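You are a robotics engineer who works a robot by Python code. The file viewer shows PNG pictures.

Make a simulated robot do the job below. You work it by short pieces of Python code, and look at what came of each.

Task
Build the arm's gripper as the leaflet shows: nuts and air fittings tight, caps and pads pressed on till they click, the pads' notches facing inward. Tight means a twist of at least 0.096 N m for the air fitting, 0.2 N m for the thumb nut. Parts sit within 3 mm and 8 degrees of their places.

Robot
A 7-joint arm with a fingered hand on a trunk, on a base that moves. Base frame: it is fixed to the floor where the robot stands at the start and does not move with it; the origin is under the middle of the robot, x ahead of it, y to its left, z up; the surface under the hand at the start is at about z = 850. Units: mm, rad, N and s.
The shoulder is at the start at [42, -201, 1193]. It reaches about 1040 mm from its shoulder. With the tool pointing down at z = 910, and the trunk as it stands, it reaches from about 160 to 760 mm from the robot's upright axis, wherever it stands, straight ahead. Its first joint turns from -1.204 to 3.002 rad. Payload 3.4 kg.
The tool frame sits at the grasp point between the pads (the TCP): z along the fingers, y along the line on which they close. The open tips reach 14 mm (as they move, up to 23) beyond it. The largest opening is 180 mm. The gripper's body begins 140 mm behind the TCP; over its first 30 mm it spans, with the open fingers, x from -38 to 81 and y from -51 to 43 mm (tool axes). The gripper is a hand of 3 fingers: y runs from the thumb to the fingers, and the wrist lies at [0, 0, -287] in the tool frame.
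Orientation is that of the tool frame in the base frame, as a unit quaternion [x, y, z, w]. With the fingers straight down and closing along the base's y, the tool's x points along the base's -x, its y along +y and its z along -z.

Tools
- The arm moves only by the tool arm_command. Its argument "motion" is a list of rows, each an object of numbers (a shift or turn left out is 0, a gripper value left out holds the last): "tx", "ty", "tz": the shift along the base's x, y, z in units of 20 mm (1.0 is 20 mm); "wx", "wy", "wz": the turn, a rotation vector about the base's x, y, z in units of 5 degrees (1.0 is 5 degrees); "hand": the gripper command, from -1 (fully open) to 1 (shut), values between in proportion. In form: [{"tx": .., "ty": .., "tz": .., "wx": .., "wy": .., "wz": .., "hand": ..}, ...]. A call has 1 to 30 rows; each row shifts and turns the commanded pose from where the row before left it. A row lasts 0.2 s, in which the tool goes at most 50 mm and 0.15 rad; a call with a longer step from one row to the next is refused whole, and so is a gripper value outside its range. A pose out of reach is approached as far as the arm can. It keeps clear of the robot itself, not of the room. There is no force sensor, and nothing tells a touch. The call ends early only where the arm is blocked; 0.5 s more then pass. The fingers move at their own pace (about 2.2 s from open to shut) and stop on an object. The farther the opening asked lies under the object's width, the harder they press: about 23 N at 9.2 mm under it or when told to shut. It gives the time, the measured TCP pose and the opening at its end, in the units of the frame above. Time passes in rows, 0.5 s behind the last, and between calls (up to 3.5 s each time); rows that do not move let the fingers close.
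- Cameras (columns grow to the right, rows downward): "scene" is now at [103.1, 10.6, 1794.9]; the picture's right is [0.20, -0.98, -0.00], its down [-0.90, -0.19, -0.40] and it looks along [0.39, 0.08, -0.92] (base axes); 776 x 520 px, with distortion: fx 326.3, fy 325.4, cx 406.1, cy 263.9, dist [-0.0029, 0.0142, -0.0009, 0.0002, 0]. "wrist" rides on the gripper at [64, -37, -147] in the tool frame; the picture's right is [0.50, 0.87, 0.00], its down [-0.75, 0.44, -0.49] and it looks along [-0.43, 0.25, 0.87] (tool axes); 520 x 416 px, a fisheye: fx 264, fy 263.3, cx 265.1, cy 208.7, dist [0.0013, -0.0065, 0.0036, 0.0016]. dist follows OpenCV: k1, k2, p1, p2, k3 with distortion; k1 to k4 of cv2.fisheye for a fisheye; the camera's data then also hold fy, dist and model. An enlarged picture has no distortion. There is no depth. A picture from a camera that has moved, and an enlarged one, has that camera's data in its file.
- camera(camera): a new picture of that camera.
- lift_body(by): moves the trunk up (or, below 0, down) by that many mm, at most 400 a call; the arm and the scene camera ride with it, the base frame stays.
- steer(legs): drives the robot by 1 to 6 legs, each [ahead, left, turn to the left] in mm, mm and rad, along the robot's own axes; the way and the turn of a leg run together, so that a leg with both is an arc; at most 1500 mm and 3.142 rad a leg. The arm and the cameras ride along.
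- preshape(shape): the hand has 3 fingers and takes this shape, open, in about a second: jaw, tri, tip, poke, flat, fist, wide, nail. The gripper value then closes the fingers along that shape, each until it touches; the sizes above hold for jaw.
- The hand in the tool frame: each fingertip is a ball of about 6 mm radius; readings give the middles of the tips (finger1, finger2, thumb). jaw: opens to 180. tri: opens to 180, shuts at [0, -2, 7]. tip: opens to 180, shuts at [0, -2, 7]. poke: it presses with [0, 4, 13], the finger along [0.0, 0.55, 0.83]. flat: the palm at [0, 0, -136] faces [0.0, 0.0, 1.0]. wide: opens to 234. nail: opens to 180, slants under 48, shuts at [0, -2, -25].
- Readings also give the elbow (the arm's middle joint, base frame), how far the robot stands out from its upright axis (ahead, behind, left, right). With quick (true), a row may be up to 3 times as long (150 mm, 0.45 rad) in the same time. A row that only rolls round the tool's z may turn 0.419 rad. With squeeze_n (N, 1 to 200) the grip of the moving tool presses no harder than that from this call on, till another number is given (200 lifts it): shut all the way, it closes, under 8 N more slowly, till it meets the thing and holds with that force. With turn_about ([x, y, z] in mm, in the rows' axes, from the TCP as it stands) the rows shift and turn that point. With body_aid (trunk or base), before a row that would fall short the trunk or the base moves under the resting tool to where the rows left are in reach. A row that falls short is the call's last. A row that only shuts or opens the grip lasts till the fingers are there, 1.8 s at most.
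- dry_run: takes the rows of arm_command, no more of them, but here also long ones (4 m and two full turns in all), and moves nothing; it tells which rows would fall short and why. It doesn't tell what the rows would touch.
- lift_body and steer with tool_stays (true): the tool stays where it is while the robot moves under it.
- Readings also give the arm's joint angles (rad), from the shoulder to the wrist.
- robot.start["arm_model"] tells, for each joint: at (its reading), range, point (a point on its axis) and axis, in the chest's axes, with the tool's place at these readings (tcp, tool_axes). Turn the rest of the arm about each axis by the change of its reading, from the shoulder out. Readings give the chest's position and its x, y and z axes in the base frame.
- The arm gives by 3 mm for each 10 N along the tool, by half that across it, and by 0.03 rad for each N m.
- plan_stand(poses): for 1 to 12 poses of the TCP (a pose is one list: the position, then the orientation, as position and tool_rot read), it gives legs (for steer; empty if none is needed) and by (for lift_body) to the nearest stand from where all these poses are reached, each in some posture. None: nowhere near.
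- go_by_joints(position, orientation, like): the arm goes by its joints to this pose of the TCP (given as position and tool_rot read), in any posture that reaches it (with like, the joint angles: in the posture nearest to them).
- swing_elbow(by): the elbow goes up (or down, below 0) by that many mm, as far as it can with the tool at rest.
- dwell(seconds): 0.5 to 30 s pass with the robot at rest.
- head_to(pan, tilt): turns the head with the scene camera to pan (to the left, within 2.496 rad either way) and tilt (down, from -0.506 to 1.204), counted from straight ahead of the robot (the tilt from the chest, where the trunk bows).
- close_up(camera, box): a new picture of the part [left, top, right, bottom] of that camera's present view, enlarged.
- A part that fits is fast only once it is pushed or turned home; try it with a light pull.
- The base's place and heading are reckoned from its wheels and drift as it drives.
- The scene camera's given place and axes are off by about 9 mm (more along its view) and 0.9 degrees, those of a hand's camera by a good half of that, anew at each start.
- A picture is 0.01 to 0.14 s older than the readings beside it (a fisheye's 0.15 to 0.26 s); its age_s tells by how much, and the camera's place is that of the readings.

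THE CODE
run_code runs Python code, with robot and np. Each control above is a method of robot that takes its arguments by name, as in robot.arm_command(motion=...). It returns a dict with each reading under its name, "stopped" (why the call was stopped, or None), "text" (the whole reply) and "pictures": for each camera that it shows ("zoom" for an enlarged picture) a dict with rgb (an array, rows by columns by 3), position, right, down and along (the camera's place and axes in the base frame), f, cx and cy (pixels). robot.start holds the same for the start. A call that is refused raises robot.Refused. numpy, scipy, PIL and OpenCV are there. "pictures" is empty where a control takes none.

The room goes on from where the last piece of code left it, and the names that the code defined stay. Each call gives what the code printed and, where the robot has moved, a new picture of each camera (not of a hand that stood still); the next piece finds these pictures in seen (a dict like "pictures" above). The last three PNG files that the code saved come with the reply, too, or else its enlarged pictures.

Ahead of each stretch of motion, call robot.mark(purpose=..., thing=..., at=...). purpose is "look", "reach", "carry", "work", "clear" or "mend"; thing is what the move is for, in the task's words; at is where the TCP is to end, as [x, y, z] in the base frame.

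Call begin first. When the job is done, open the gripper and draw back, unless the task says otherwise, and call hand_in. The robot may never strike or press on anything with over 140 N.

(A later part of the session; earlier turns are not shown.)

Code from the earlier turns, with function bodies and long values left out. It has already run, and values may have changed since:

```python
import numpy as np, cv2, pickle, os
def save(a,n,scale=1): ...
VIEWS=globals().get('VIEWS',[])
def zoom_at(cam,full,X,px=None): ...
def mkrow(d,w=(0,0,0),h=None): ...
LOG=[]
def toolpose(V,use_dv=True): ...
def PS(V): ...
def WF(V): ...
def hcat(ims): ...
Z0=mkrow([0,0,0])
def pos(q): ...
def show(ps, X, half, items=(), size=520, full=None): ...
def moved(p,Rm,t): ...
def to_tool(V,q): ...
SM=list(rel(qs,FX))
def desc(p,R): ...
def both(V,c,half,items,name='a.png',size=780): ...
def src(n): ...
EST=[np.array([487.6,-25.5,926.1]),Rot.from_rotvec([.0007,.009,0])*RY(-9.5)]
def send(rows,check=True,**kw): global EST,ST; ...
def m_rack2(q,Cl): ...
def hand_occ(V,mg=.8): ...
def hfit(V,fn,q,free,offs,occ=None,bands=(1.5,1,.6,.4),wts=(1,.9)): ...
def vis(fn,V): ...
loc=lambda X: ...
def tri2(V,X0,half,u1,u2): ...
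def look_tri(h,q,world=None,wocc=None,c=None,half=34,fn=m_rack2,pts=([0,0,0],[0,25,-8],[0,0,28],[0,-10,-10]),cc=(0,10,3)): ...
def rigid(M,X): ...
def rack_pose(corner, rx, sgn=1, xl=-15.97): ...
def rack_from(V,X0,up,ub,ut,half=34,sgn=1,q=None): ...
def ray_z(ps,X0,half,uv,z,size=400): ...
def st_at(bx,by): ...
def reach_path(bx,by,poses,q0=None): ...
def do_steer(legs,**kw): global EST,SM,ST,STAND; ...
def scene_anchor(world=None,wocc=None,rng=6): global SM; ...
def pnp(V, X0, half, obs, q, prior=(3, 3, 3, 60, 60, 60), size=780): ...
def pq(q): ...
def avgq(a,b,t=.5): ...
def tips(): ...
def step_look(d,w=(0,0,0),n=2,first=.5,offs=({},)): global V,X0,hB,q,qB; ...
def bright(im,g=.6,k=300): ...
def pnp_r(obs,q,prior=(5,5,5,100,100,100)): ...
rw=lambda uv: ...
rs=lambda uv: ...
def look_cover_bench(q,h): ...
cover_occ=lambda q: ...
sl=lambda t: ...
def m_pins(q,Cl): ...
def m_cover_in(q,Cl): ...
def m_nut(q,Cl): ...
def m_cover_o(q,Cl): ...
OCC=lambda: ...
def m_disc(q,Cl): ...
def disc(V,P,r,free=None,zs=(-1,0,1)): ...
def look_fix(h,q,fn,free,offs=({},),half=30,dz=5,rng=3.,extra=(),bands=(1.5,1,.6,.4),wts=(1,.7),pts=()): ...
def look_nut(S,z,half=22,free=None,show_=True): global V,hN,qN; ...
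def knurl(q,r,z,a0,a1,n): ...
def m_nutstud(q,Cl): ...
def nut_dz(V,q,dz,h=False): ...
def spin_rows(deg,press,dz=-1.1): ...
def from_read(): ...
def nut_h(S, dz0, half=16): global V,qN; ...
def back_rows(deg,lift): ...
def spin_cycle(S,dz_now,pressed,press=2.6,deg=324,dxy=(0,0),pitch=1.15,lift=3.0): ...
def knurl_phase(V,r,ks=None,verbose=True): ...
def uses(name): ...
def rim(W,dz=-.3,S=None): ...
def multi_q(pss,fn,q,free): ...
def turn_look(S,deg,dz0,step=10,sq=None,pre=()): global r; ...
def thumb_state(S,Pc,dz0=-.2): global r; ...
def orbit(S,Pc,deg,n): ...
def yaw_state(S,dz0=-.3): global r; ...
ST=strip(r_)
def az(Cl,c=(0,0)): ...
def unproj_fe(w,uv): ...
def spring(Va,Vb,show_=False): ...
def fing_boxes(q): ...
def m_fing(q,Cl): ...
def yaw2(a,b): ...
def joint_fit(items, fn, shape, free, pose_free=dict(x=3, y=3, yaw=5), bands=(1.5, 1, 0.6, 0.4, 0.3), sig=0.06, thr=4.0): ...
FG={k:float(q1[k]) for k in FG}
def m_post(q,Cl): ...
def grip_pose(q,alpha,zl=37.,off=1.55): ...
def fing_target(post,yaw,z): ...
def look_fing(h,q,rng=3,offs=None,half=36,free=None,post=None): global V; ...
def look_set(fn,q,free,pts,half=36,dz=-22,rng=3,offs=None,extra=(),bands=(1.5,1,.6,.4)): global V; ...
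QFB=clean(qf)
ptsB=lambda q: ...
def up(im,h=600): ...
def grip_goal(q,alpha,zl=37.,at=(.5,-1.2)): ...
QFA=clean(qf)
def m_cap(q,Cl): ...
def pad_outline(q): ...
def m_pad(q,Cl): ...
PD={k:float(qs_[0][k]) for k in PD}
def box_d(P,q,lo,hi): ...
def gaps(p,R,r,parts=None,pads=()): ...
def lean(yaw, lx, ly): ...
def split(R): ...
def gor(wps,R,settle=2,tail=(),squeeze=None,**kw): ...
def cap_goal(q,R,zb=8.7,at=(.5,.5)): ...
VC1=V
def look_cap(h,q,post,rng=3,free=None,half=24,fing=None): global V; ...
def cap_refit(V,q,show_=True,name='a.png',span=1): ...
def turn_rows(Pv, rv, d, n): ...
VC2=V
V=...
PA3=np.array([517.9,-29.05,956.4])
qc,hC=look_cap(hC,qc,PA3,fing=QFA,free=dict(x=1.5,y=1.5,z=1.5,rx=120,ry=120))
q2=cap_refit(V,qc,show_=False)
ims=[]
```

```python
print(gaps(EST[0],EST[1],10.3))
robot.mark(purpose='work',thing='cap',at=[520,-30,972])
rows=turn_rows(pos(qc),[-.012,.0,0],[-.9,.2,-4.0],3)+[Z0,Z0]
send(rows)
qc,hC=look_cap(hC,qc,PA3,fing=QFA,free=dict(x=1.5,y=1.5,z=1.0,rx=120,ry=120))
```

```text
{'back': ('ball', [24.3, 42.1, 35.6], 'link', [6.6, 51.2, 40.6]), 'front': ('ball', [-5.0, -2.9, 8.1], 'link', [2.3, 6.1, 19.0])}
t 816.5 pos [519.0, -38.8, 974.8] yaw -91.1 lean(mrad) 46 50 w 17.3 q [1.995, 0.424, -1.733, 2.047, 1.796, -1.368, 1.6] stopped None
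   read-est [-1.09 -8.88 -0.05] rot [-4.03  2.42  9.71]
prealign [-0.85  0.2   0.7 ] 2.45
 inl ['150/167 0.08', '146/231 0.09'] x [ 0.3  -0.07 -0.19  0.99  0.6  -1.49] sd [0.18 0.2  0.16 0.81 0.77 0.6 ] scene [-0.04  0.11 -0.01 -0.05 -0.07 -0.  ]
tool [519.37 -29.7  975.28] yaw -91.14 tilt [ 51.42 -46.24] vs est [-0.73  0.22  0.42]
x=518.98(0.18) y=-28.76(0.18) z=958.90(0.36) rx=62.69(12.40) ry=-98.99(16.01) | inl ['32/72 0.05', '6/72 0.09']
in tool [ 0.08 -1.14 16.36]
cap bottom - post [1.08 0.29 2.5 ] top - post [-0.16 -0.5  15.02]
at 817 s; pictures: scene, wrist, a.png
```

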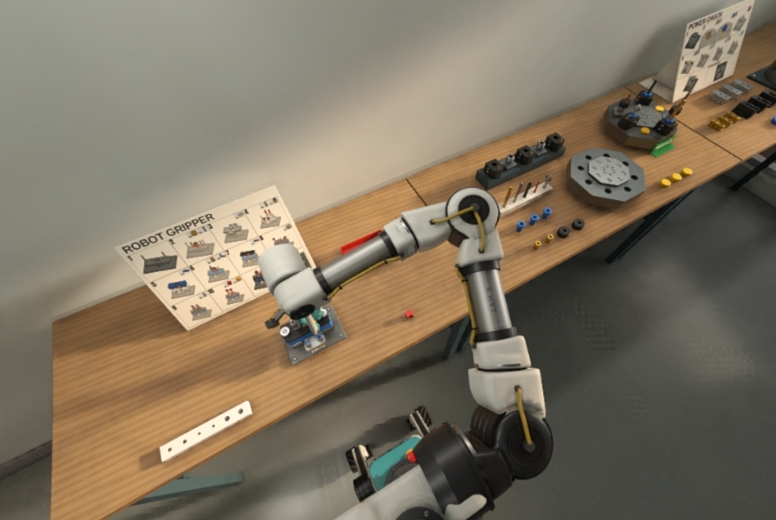

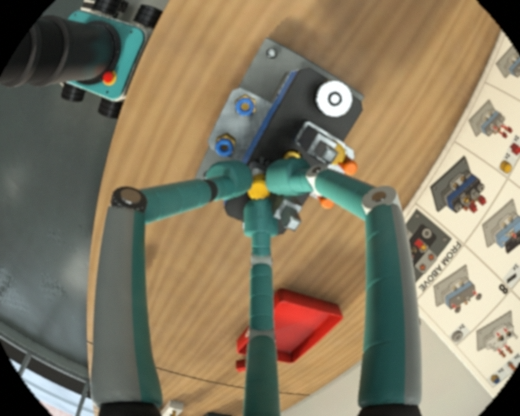

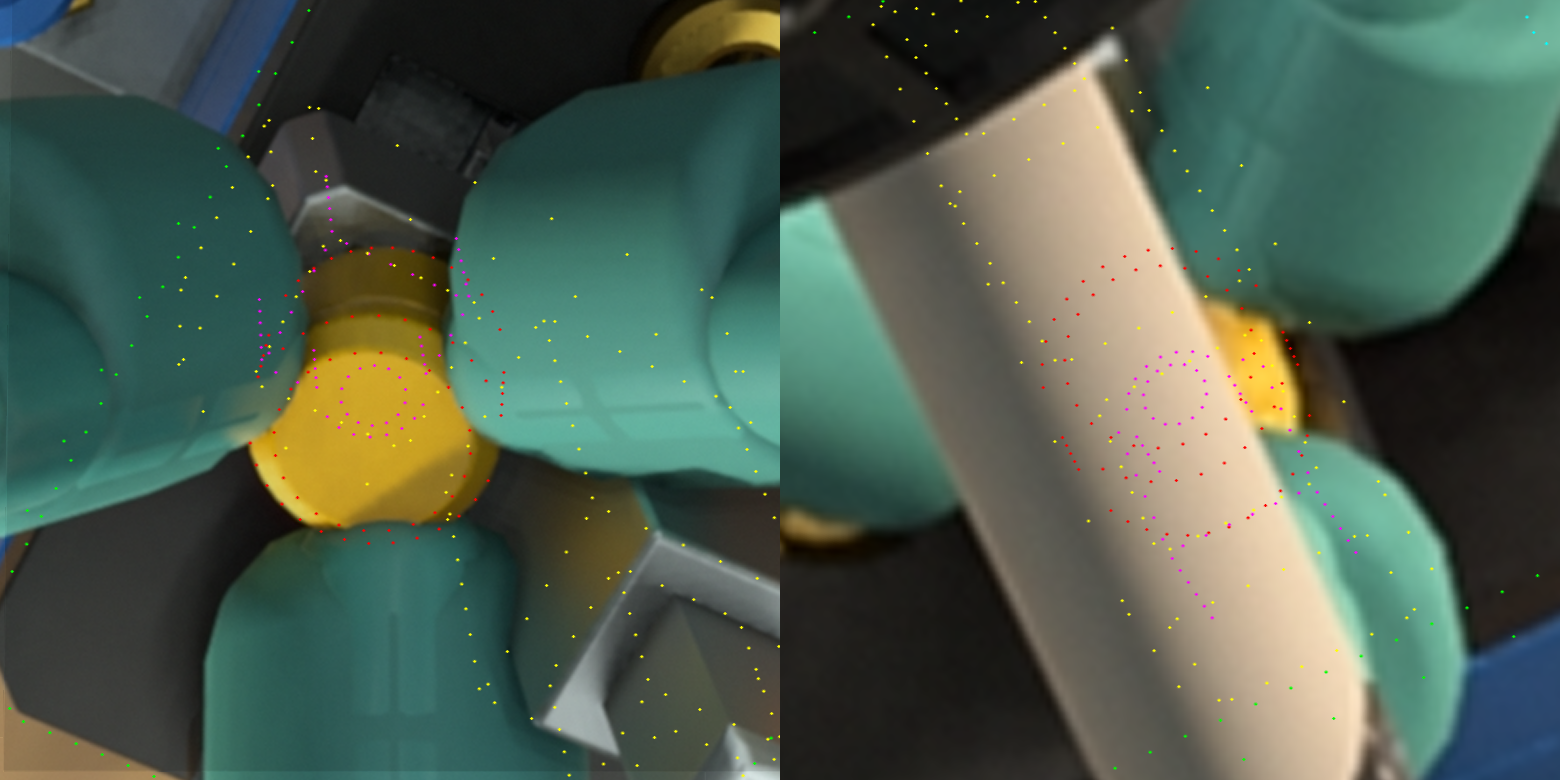

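```python
z0=EST[0][2]; r0=ST['position'][2]
rows=turn_rows(pos(qc),[-.012,.012,0],[-.2,-.1,-5.0],4)+[Z0,Z0]
send(rows,squeeze_n=13)
qc,hC=look_cap(hC,qc,PA3,fing=QFA,free=dict(x=1.5,y=1.5,z=1.0,rx=120,ry=120))
print('went',z0-EST[0][2], 'read',r0-ST['position'][2])
```

```text
t 817.8 pos [519.2, -36.5, 971.7] yaw -91.4 lean(mrad) 36 41 w 16.9 q [1.991, 0.415, -1.735, 2.035, 1.805, -1.377, 1.6] stopped None
   read-est [-0.16 -6.9   1.42] rot [ 1.33 -1.46 -4.06]
prealign [-0.15 -0.15  2.1 ] 2.34
 inl ['147/170 0.08', '142/224 0.09'] x [ 0.22 -0.29  0.22  1.52  0.42 -0.1 ] sd [0.18 0.21 0.16 0.82 0.8  0.59] scene [ 0.03  0.02 -0.01 -0.04 -0.04 -0.04]
tool [519.36 -29.82 972.49] yaw -91.41 tilt [ 39.99 -35.86] vs est [-0.   -0.22  2.21]
x=517.52(0.31) y=-27.98(0.12) z=956.45(0.35) rx=111.14(12.57) ry=25.83(23.87) | inl ['27/72 0.09', '11/72 0.11']
in tool [ 1.13 -2.44 16.02]
cap bottom - post [-0.38  1.07  0.05] top - post [-0.05 -0.33 12.57]
went 2.7875907478359068 read 3.099999999999909
at 818 s; pictures: scene, wrist, a.png
```

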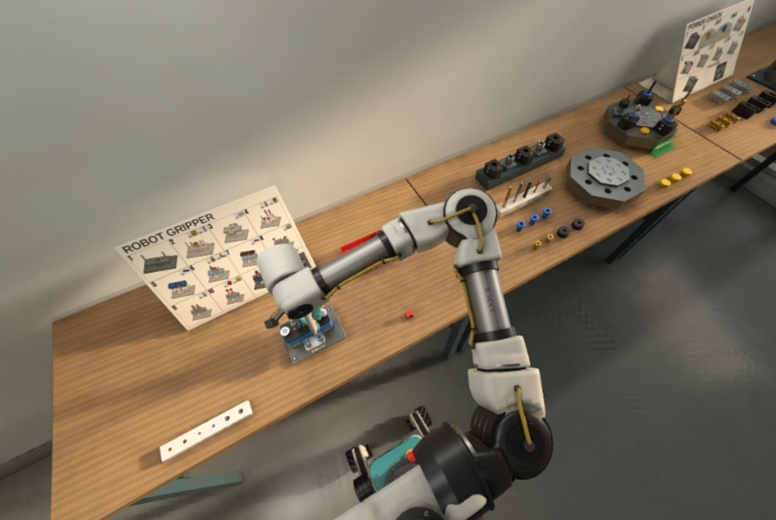

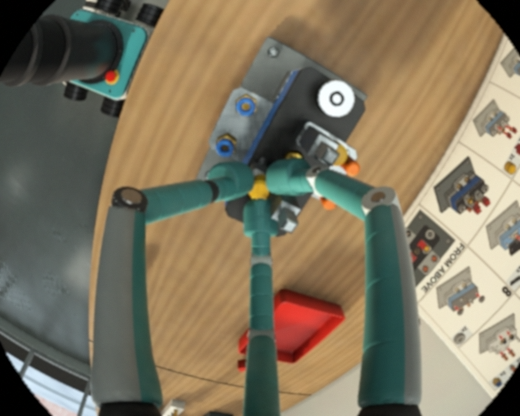

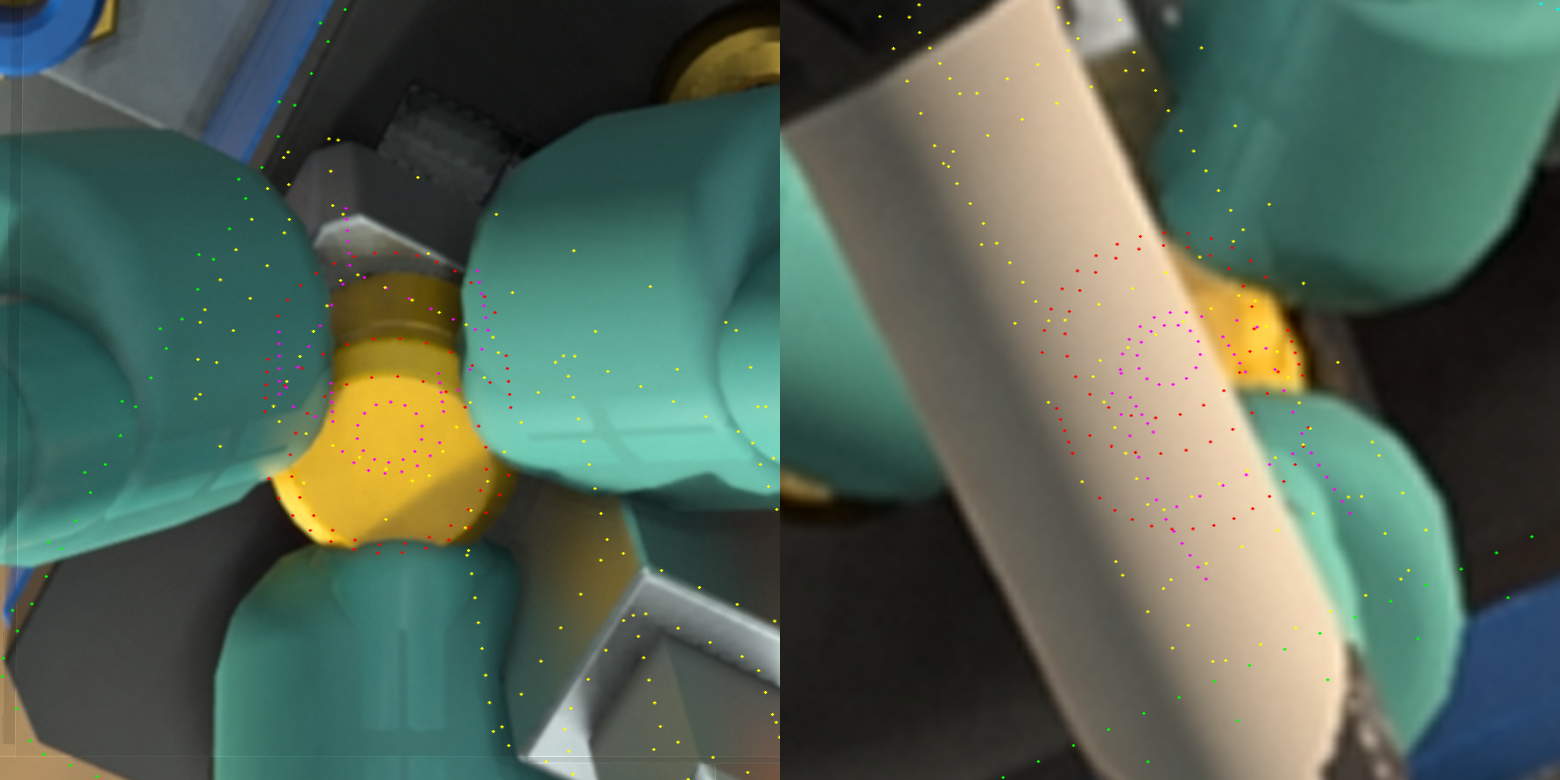

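```python
z1=EST[0][2]; r1=ST['position'][2]
qc.update(x=518.6,y=-29.0,z=957.3,rx=50,ry=-60); hC=to_tool(V,qc)
send([mkrow([0,0,-1.2]),mkrow([0,0,-1.2]),mkrow([0,0,-1.1]),Z0,Z0],squeeze_n=16)
qc,hC=look_cap(hC,qc,PA3,fing=QFA,free=dict(x=1.,y=1.,z=1.0,rx=80,ry=80))
print('went',z1-EST[0][2], 'read',r1-ST['position'][2])
```

```text
t 818.9 pos [517.2, -39.1, 969.7] yaw -91.4 lean(mrad) 40 39 w 17.3 q [1.988, 0.415, -1.738, 2.037, 1.798, -1.375, 1.604] stopped None
   read-est [-2.16 -9.28  0.71] rot [-0.87 -4.25  0.37]
prealign [-0.5 -0.5  2.1] 2.39
 inl ['155/172 0.07', '148/222 0.09'] x [ 0.12  0.03 -0.31  1.14 -0.02 -0.85] sd [0.17 0.24 0.14 0.88 0.74 0.54] scene [-0.08 -0.1   0.   -0.03 -0.08 -0.01]
tool [518.93 -30.15 970.71] yaw -91.51 tilt [ 39.18 -38.34] vs est [-0.43 -0.33  1.72]
x=519.21(0.29) y=-29.72(0.22) z=955.38(0.48) rx=9.56(15.19) ry=-59.12(24.94) | inl ['32/72 0.08', '2/72 0.07']
in tool [-0.18 -0.3  15.33]
cap bottom - post [ 1.31 -0.67 -1.02] top - post [ 0.57 -0.79 11.56]
went 1.7769259391366177 read 2.0
at 819 s; pictures: scene, wrist, a.png
```

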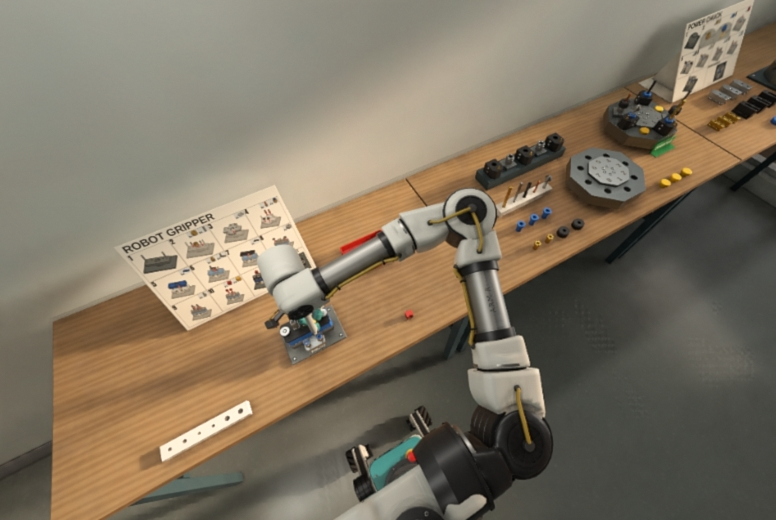

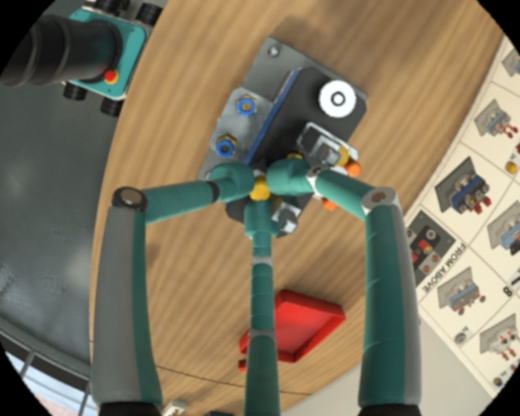

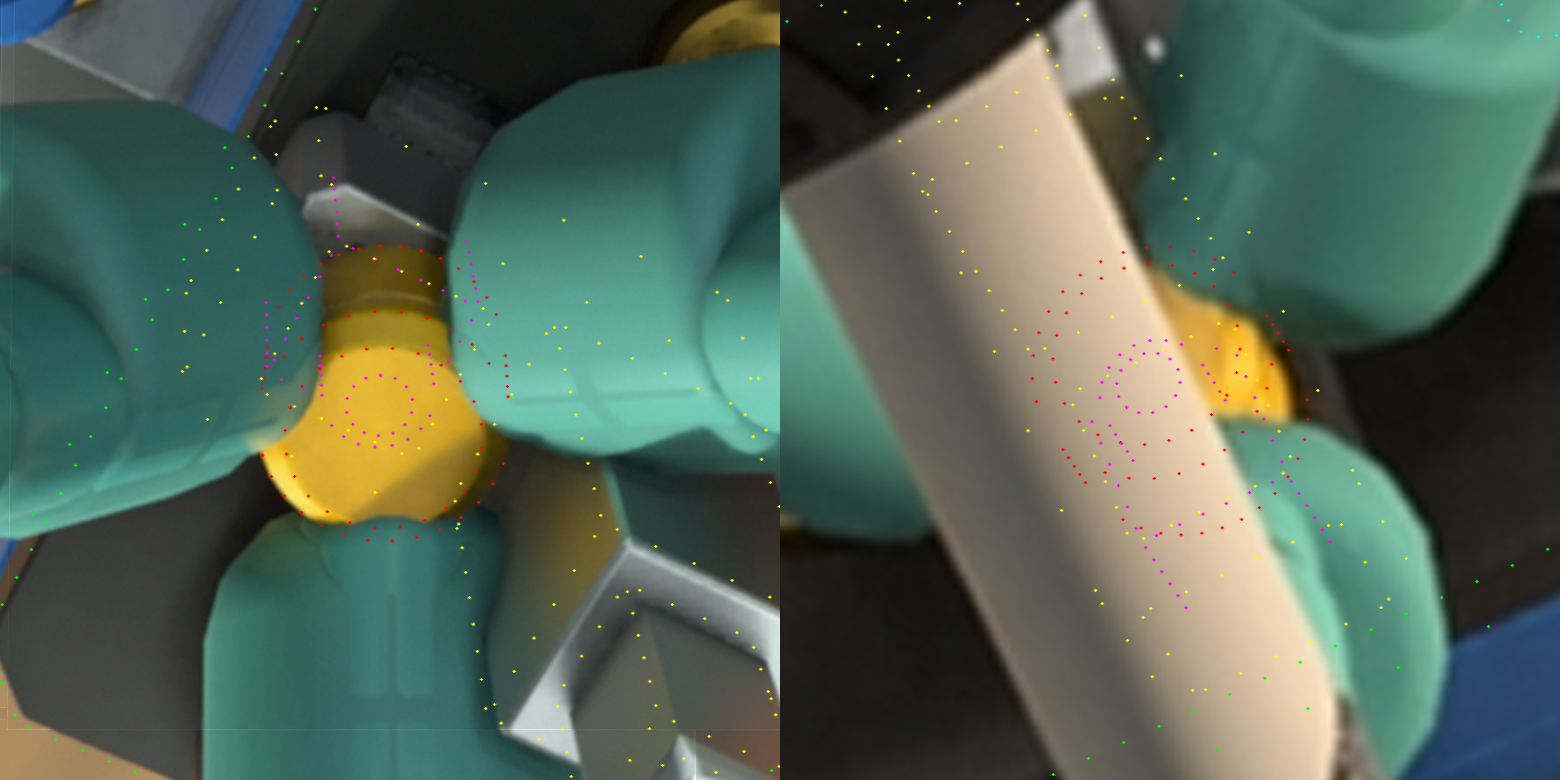

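```python
q2=cap_refit(V,{**qc,'x':518.6,'y':-29.2,'z':956.8},show_=False)
ims=[]
for Vv in VIEWS[-3:]:
    ims.append(show(PS(Vv),np.array([518.4,-29.2,958.]),13,[(m_cap,q2)] if Vv is VIEWS[-1] else [],size=520,full=WF(Vv)))
save(hcat(ims),'a.png')
for L in LOG[-4:]: print(L['position'],L['fingertips'])
```

```text
39 {'x': 517.81, 'y': -28.76, 'z': 958.36, 'yaw': -0.04, 'rx': -1.94, 'ry': -3.15}
39 {'x': 519.01, 'y': -29.25, 'z': 956.73, 'yaw': -0.04, 'rx': 7.34, 'ry': -64.07}
38 {'x': 517.86, 'y': -28.76, 'z': 958.24, 'yaw': -0.04, 'rx': -0.05, 'ry': -2.98}
38 {'x': 519.03, 'y': -29.22, 'z': 956.76, 'yaw': -0.04, 'rx': 8.58, 'ry': -66.94}
x=517.67(0.27) y=-28.82(0.15) z=958.23(0.34) rx=-6.38(15.01) ry=14.88(23.12) | inl ['25/72 0.07', '12/72 0.09']
[519.5, -37.6, 978.5] [[9.0, 4.4, 6.2], [-8.8, 3.5, 5.9], [-0.3, -12.9, 5.9]]
[519.0, -38.8, 974.8] [[9.4, 4.0, 5.8], [-9.8, 3.6, 5.3], [-0.3, -12.9, 5.9]]
[519.2, -36.5, 971.7] [[9.4, 4.0, 5.8], [-8.5, 3.5, 4.8], [0.6, -12.5, 6.6]]
[517.2, -39.1, 969.7] [[9.9, 4.7, 6.5], [-8.0, 4.7, 5.1], [0.2, -10.9, 4.7]]
at 819 s; pictures: a.png
```

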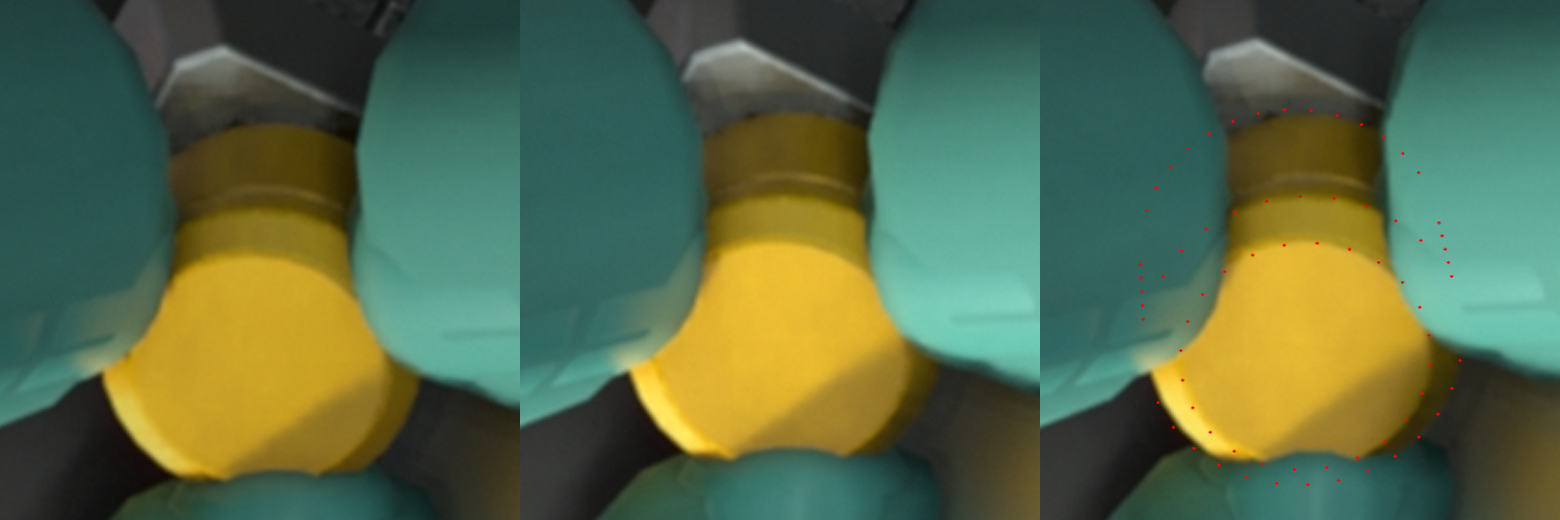

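```python
ids=[]
for Vv in VIEWS[280:]:
    try:
        T,R=toolpose(Vv); 
        if abs(T[0]-549)<8 and abs(T[1]-16)<8 and T[2]<985: ids.append(Vv['id']); print(Vv['id'],desc(T,R),Vv['st']['position'],Vv['st']['fingertips'])
    except Exception as e: print(Vv['id'],e)
ims=[show(PS(VIEWS[i]),np.array([550.2,16.3,958.]),13,[],size=390,full=WF(VIEWS[i])) for i in ids[-8:]]
while len(ims)<8: ims.append(ims[0]*0)
save(np.vstack([hcat(ims[:4]),hcat(ims[4:])]),'a.png')
```

```text
288 [553.47  15.95 982.23] yaw 88.46 tilt [-92.23 150.97] [552.8, 8.4, 981.5] [[9.3, 4.4, 6.7], [-9.5, 5.4, 5.8], [-0.3, -12.9, 6.2]]
289 [550.48  15.56 982.33] yaw 88.50 tilt [-92.33 150.93] [548.3, 7.7, 981.5] [[9.2, 4.3, 5.6], [-8.8, 3.9, 5.9], [-0.3, -12.9, 6.2]]
290 [549.02  15.5  977.34] yaw 88.48 tilt [-92.27 151.32] [547.8, 8.0, 975.7] [[9.2, 4.3, 5.6], [-8.8, 3.9, 5.9], [0.4, -14.0, 7.3]]
291 [548.43  15.5  972.49] yaw 88.39 tilt [-80.15  65.73] [547.9, 7.7, 972.0] [[9.2, 4.3, 5.6], [-9.5, 4.0, 6.6], [-0.2, -13.8, 6.3]]
292 [549.91  15.31 969.88] yaw 88.37 tilt [-76.78  64.55] [548.2, 8.3, 969.8] [[10.4, 4.0, 4.3], [-9.3, 3.3, 4.3], [-0.6, -12.2, 5.7]]
293 [549.98  16.01 968.61] yaw 88.34 tilt [-75.44  62.28] [548.9, 8.3, 968.4] [[9.4, 4.1, 5.7], [-7.8, 3.7, 4.8], [0.0, -10.5, 4.8]]
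294 [550.03  15.54 970.77] yaw 88.28 tilt [-76.91  65.72] [549.1, 8.3, 970.0] [[8.9, 5.6, 5.8], [-9.4, 5.5, 6.0], [-0.5, -12.0, 5.3]]
295 [550.07  15.72 971.16] yaw 88.36 tilt [-78.1   65.77] [549.5, 8.7, 970.7] [[8.9, 5.6, 5.8], [-9.7, 5.6, 5.3], [-0.5, -12.0, 5.3]]
296 [550.66  16.29 970.92] yaw 88.30 tilt [-78.58  66.05] [549.4, 7.6, 970.0] [[11.0, 5.6, 6.0], [-11.1, 6.1, 4.9], [-0.1, -13.8, 6.0]]
at 819 s; pictures: a.png
```

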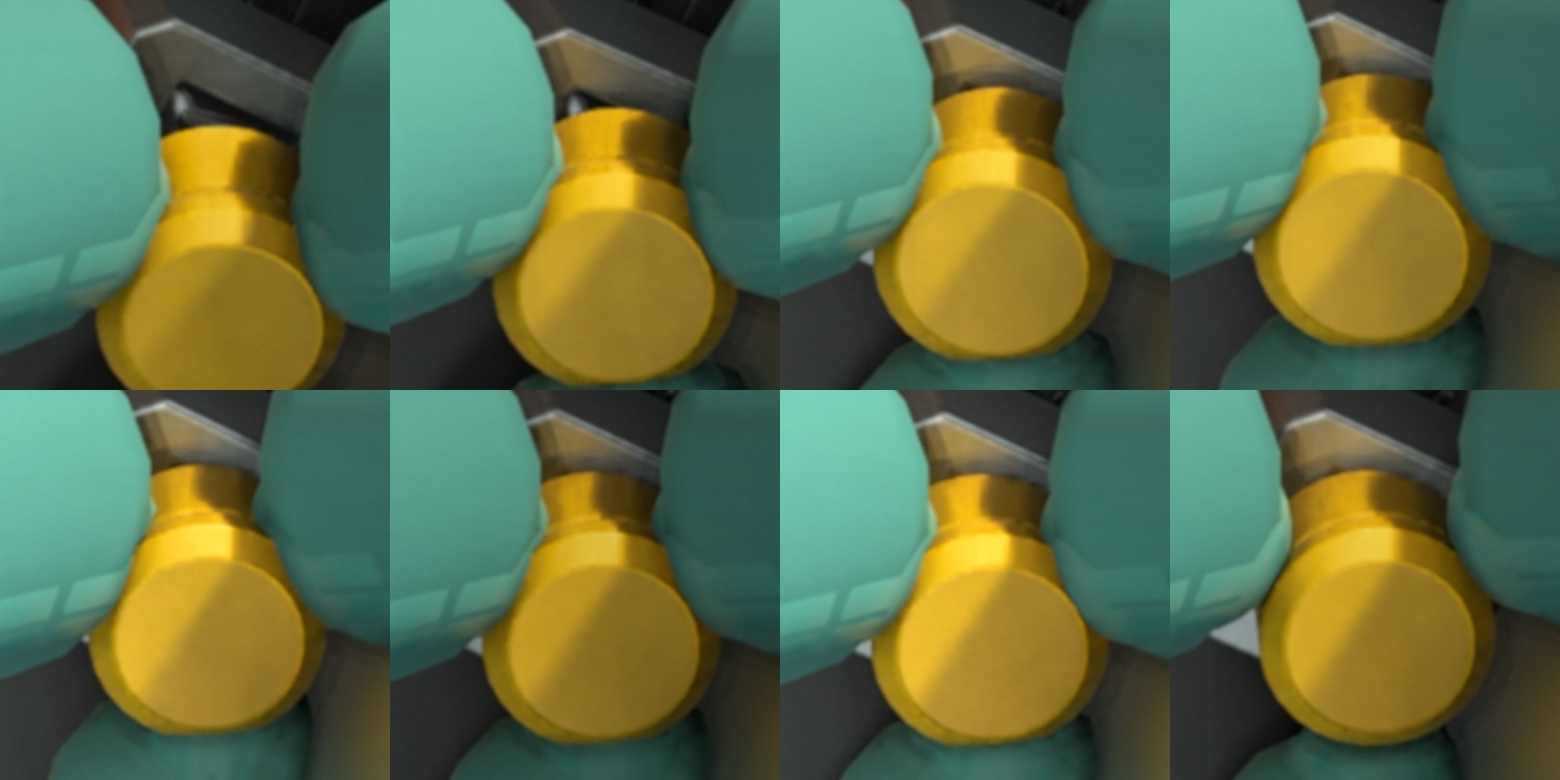

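```python
send([mkrow([0,0,-1.2]),Z0,Z0])
qc={**qc,'x':518.4,'y':-29.1,'z':957.0,'rx':5,'ry':-30}
qc=look_set(m_cap,qc,dict(x=1.,y=1.,z=1.0,rx=60,ry=60),[[0,0,10]],half=16,dz=-5)
zp=EST[0][2]; rp=ST['position'][2]
send([mkrow([0,0,2.1])]*4+[Z0,Z0],squeeze_n=10)
qc=look_set(m_cap,qc,dict(x=1.,y=1.,z=1.0,rx=60,ry=60),[[0,0,10]],half=16,dz=-5)
print('rose',EST[0][2]-zp,ST['position'][2]-rp,ST['fingertips'])
ims=[show(PS(Vv),np.array([518.4,-29.2,958.]),13,[],size=520,full=WF(Vv)) for Vv in VIEWS[-3:]]
save(hcat(ims),'a.png')
```

```text
t 819.6 pos [517.3, -39.1, 969.7] yaw -91.4 lean(mrad) 40 39 w 17.4 q [1.988, 0.415, -1.738, 2.037, 1.798, -1.375, 1.602] stopped None
   read-est [-1.63 -8.95  0.19] rot [-0.13 -1.84  2.33]
prealign [-0.15 -0.15  1.4 ] 2.46
 inl ['150/170 0.07', '147/221 0.09'] x [ 0.16  0.21 -0.28  0.46 -0.38 -1.18] sd [0.17 0.22 0.16 0.85 0.77 0.56] scene [ 0.05  0.02  0.01 -0.02 -0.07 -0.02]
tool [518.92 -30.07 970.62] yaw -91.50 tilt [ 38.53 -38.7 ] vs est [-0.01  0.09  1.11]
x=518.32(0.33) y=-28.52(0.17) z=957.40(0.33) rx=33.04(17.42) ry=-18.74(29.68) | inl ['26/72 0.07', '9/72 0.10']
in tool [ 1.   -1.14 13.24]
t 820.9 pos [517.6, -38.5, 972.5] yaw -91.5 lean(mrad) 36 38 w 15.0 q [1.991, 0.415, -1.731, 2.035, 1.808, -1.382, 1.602] stopped None
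   read-est [-1.32 -8.43 -6.52] rot [-0.78  2.84 -0.63]
prealign [-0.15 -0.85 -1.4 ] 1.75
 inl ['106/126 0.07', '143/220 0.10'] x [ 0.02  0.18  0.05 -0.91  0.38 -0.61] sd [0.18 0.23 0.24 0.87 0.8  0.64] scene [ 0.1   0.01  0.03 -0.01 -0.09 -0.  ]
tool [518.7  -30.9  977.71] yaw -91.48 tilt [ 34.17 -32.73] vs est [-0.23 -0.83 -1.31]
x=519.39(0.31) y=-29.68(0.20) z=957.37(0.37) rx=54.21(21.08) ry=-13.27(21.78) | inl ['16/72 0.10', '9/72 0.10']
in tool [ 0.52  0.02 20.39]
rose 7.093936339922948 2.7999999999999545 [[9.4, 5.0, 6.0], [-9.4, 5.0, 5.5], [-0.1, -11.6, 6.3]]
at 821 s; pictures: scene, wrist, a.png
```

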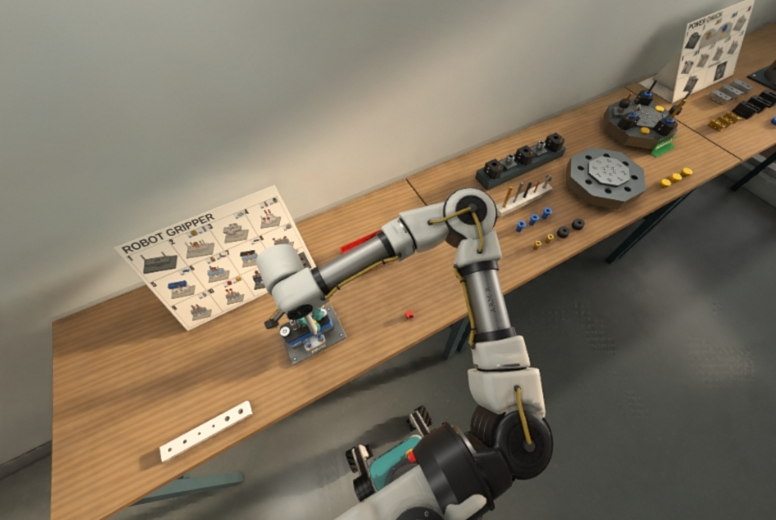

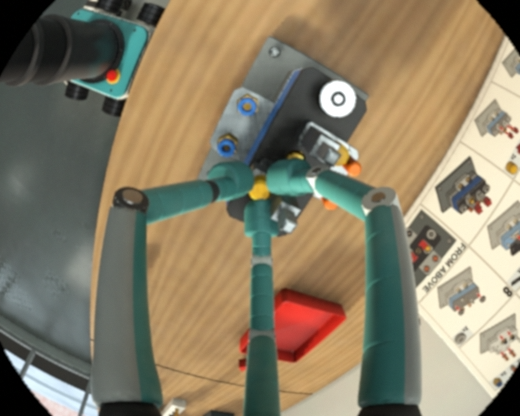

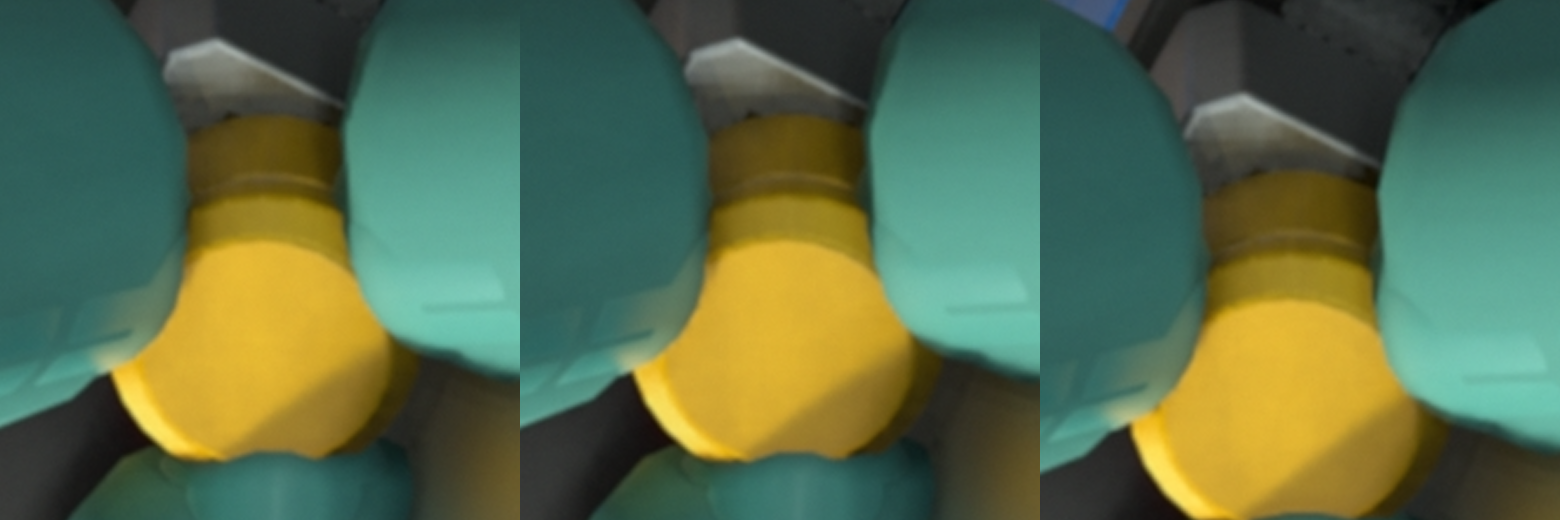

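```python
EST[0]=np.array([518.9,-30.1,973.2])
qc={**qc,'x':518.4,'y':-29.1,'z':957.0,'rx':5,'ry':-30}
qc=look_set(m_cap,qc,dict(x=1.,y=1.,z=1.0,rx=60,ry=60),[[0,0,10]],half=16,dz=-5,rng=5)
zp=EST[0][2]; rp=ST['position'][2]
send([mkrow([0,0,1.3])]*2+[Z0,Z0])
EST[0][2]-=1.5
qc=look_set(m_cap,qc,dict(x=1.,y=1.,z=1.0,rx=60,ry=60),[[0,0,10]],half=16,dz=-5,rng=5)
print('rose',EST[0][2]-zp,ST['position'][2]-rp,ST['fingertips'])
ims=[show(PS(Vv),np.array([518.4,-29.2,958.]),13,[],size=520,full=WF(Vv)) for Vv in [VIEWS[-4]]+VIEWS[-2:]]
save(hcat(ims),'a.png')
```

```text
prealign [-0.6  -0.25  0.  ] 3.02
prealign [ 0.2  -0.15 -0.7 ] 2.51
 inl ['153/170 0.08', '147/214 0.10'] x [-0.01  0.28 -0.09  0.35 -0.22 -0.98] sd [0.18 0.23 0.15 0.86 0.77 0.58] scene [ 0.09 -0.   -0.03  0.01 -0.06 -0.01]
tool [518.47 -30.2  972.4 ] yaw -91.50 tilt [ 35.41 -33.35] vs est [-0.43 -0.1  -0.8 ]
x=517.78(0.24) y=-28.84(0.20) z=957.85(0.27) rx=38.95(16.14) ry=-39.75(22.27) | inl ['28/72 0.08', '10/72 0.09']
in tool [ 0.82 -1.19 14.56]
t 821.8 pos [516.7, -38.3, 974.6] yaw -91.5 lean(mrad) 36 38 w 14.4 q [1.993, 0.417, -1.73, 2.037, 1.81, -1.384, 1.602] stopped None
   read-est [-1.77 -8.1  -0.4 ] rot [ 2.34 -2.51 -0.66]
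prealign [-0.25  0.1   0.7 ] 3.04
prealign [-0.15 -0.15  0.  ] 2.49
 inl ['146/170 0.08', '158/222 0.09'] x [ 0.41  0.18 -0.44  0.39  0.42  0.2 ] sd [0.18 0.22 0.16 0.84 0.78 0.56] scene [-0.08  0.03 -0.06 -0.04 -0.08 -0.02]
tool [518.42 -30.01 973.72] yaw -91.48 tilt [ 35.38 -34.32] vs est [-0.04  0.2   0.22]
x=518.73(0.20) y=-29.14(0.17) z=958.19(0.35) rx=-0.81(12.27) ry=-65.94(17.44) | inl ['31/72 0.07', '7/72 0.11']
in tool [ 0.31 -0.23 15.55]
rose 1.315894862669552 2.1000000000000227 [[9.8, 6.1, 5.6], [-9.4, 5.0, 5.5], [-0.1, -11.6, 6.3]]
at 822 s; pictures: scene, wrist, a.png
```

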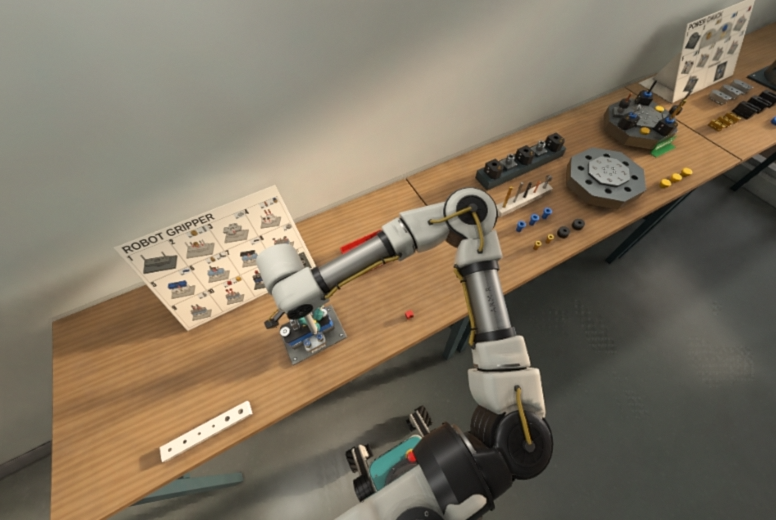

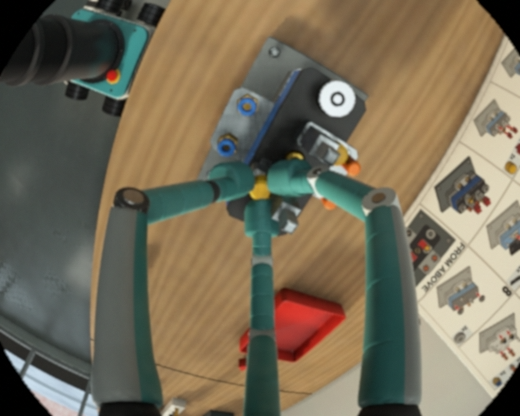

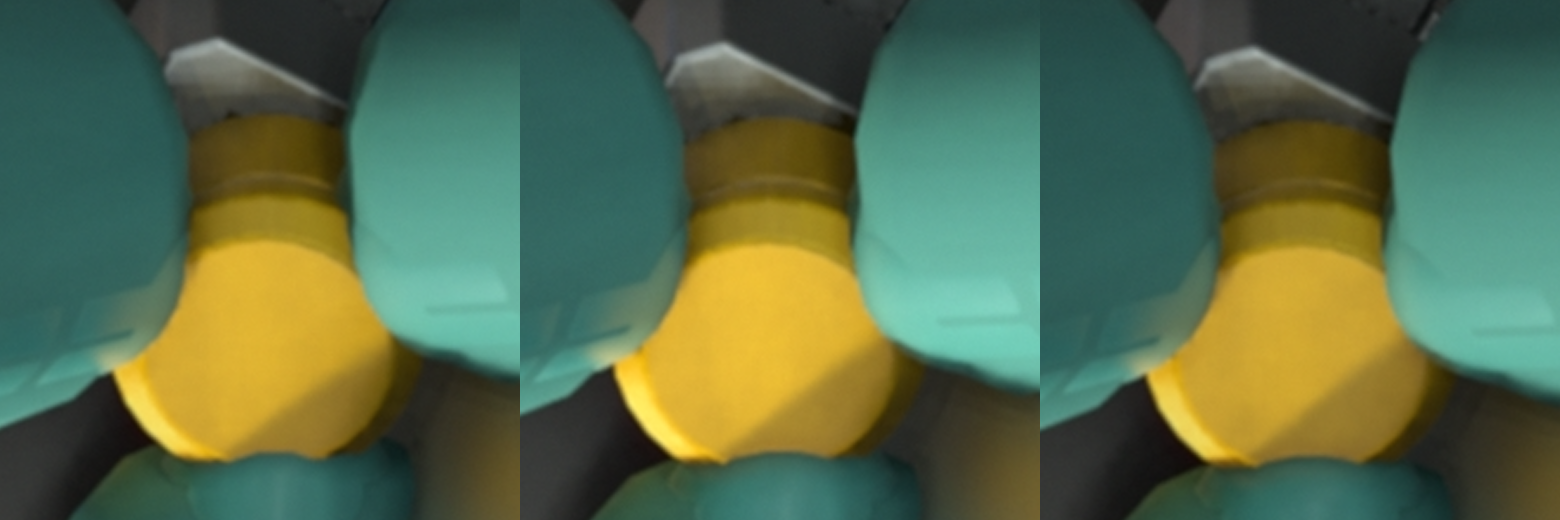

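```python
T,R=EST
for d,w in (((0,0,0),24),((-.3,0,3),24),((-1.5,0,8),24),((-4.5,0,16),26),((-8,0,26),28),((-12,-2,38),30),((-15,-5,50),34)):
    print(d,w,gaps(T+np.array(d),R,w/2+6))
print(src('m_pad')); print(PD); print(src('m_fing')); print(FG); print(QFA,QFB); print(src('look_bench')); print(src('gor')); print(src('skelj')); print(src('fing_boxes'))
```

```text
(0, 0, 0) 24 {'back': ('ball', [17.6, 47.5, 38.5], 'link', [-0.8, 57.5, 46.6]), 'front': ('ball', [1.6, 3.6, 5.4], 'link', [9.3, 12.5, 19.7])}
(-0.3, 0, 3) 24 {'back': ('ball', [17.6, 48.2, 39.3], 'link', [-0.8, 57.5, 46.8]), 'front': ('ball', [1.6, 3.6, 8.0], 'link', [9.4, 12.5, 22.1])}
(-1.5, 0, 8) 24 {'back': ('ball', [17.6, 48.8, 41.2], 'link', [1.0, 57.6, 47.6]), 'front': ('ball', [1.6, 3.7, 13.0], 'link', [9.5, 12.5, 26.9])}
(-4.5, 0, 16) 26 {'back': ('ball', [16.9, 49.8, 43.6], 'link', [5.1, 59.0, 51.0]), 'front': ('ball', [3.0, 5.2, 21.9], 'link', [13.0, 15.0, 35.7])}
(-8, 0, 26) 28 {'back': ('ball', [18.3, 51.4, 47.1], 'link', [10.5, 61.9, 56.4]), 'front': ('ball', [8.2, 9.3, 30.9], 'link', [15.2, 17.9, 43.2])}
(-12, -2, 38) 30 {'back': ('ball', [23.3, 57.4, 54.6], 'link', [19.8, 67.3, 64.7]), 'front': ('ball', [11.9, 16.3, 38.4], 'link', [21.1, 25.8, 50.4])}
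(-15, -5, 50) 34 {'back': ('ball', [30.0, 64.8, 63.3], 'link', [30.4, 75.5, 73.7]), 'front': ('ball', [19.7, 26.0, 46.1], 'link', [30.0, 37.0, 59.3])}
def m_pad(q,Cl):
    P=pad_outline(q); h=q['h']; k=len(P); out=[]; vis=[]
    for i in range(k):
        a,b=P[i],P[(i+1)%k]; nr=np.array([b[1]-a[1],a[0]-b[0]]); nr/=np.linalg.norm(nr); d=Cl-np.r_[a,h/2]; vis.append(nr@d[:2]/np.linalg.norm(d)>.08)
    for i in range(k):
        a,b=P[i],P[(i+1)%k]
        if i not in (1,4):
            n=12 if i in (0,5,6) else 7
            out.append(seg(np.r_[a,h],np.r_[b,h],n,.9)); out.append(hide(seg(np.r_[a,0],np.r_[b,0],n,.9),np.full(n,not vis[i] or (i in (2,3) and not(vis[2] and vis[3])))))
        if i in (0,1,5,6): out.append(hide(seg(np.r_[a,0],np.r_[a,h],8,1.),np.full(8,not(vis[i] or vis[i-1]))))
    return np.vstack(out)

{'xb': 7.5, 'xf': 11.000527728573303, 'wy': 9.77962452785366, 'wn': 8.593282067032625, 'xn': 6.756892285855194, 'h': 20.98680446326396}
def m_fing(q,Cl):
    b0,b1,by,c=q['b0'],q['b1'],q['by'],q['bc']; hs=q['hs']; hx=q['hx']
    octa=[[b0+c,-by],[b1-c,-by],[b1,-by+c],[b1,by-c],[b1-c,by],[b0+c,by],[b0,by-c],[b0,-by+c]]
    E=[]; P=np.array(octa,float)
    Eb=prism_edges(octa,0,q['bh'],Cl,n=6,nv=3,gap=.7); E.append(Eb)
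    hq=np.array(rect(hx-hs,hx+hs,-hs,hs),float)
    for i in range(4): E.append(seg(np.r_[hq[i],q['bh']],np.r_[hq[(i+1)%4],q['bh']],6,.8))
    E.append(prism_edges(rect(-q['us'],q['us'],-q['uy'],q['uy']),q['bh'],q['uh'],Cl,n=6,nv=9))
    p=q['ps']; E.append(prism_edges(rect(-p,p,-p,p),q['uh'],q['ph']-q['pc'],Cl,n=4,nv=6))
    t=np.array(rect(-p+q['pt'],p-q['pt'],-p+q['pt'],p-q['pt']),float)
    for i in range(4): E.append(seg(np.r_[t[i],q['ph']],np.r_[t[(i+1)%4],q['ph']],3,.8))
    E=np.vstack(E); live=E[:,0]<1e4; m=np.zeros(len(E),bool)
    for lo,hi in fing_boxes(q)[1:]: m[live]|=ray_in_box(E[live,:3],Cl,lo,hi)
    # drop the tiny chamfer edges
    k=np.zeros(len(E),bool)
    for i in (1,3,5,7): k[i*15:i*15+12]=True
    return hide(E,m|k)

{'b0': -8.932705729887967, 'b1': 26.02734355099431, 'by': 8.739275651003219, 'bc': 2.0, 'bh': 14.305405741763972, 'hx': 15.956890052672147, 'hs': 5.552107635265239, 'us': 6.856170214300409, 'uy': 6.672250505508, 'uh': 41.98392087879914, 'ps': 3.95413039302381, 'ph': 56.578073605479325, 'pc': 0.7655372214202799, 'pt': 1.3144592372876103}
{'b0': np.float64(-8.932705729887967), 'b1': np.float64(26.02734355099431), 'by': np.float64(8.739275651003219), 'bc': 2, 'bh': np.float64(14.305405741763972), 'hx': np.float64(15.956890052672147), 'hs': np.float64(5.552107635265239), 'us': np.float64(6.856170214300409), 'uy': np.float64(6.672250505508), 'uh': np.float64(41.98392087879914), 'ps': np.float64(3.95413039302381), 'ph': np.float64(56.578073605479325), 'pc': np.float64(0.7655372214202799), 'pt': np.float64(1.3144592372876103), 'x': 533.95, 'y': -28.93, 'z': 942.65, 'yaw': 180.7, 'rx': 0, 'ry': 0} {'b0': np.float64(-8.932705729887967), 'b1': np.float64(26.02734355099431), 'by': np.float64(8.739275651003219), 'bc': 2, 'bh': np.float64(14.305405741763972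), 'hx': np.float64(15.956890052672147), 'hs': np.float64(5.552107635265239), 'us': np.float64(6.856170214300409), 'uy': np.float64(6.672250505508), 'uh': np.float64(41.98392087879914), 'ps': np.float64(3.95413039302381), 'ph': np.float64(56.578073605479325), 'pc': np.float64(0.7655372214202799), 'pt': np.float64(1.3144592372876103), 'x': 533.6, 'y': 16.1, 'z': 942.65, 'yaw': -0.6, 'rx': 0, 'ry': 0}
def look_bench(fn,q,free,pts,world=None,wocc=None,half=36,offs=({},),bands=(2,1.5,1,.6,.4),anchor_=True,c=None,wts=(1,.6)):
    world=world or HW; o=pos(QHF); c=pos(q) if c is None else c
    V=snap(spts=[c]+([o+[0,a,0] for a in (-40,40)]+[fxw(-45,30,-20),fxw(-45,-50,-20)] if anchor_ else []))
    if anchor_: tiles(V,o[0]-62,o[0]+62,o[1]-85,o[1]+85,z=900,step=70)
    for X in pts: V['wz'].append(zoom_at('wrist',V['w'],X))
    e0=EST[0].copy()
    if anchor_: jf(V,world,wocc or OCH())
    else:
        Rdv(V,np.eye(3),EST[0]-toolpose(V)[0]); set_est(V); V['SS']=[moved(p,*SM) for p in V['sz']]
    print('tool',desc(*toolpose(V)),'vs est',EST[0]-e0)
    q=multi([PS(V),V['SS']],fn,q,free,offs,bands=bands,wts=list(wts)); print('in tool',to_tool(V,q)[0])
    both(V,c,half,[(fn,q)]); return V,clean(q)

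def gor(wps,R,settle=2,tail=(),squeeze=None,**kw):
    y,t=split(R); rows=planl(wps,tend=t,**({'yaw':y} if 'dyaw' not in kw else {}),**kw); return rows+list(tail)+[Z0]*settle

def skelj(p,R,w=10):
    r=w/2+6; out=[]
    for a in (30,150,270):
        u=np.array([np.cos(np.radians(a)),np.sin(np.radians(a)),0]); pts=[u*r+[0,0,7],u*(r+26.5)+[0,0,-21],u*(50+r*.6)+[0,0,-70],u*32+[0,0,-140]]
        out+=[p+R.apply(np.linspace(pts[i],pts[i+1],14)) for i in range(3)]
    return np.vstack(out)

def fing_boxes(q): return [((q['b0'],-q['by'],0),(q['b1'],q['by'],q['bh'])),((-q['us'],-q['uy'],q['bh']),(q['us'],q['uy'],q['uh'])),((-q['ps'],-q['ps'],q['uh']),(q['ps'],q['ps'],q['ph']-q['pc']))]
at 822 s; pictures: none, as the robot has not moved
```

```python
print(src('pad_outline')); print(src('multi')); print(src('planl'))
psB=PS(VC2)
X=np.array([702,-432,861.])
im1=show(psB,X,26,[],size=520,full=WF(VC2))
im2=show(PS(VC1),np.array([446.3,-285,861.]),26,[],size=520,full=WF(VC1))
s=robot.camera(camera='scene')['pictures']['scene']
zs=zoom_at('scene',s,np.array([446.3,-285,861.])); SSA=[moved(zs,*SM)]
im3=show(SSA,np.array([446.3,-285,861.]),26,[],size=520)
save(hcat([im1,im2,im3]),'a.png')
print(psB[-1]['position'], PS(VC1)[0]['position'])
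```

```text
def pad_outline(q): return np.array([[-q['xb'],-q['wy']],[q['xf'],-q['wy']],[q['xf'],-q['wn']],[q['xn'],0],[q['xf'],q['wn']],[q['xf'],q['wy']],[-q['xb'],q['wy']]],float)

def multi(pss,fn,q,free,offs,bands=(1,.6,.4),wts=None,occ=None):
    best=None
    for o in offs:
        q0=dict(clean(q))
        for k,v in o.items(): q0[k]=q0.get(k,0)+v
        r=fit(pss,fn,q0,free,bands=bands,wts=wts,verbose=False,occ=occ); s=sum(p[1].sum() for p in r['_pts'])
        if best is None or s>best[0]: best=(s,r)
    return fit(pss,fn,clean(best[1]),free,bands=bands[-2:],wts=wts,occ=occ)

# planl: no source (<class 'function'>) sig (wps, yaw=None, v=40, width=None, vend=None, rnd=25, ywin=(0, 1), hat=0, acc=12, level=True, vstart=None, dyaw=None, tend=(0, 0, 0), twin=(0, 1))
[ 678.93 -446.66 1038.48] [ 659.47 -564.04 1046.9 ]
at 822 s; pictures: a.png
```

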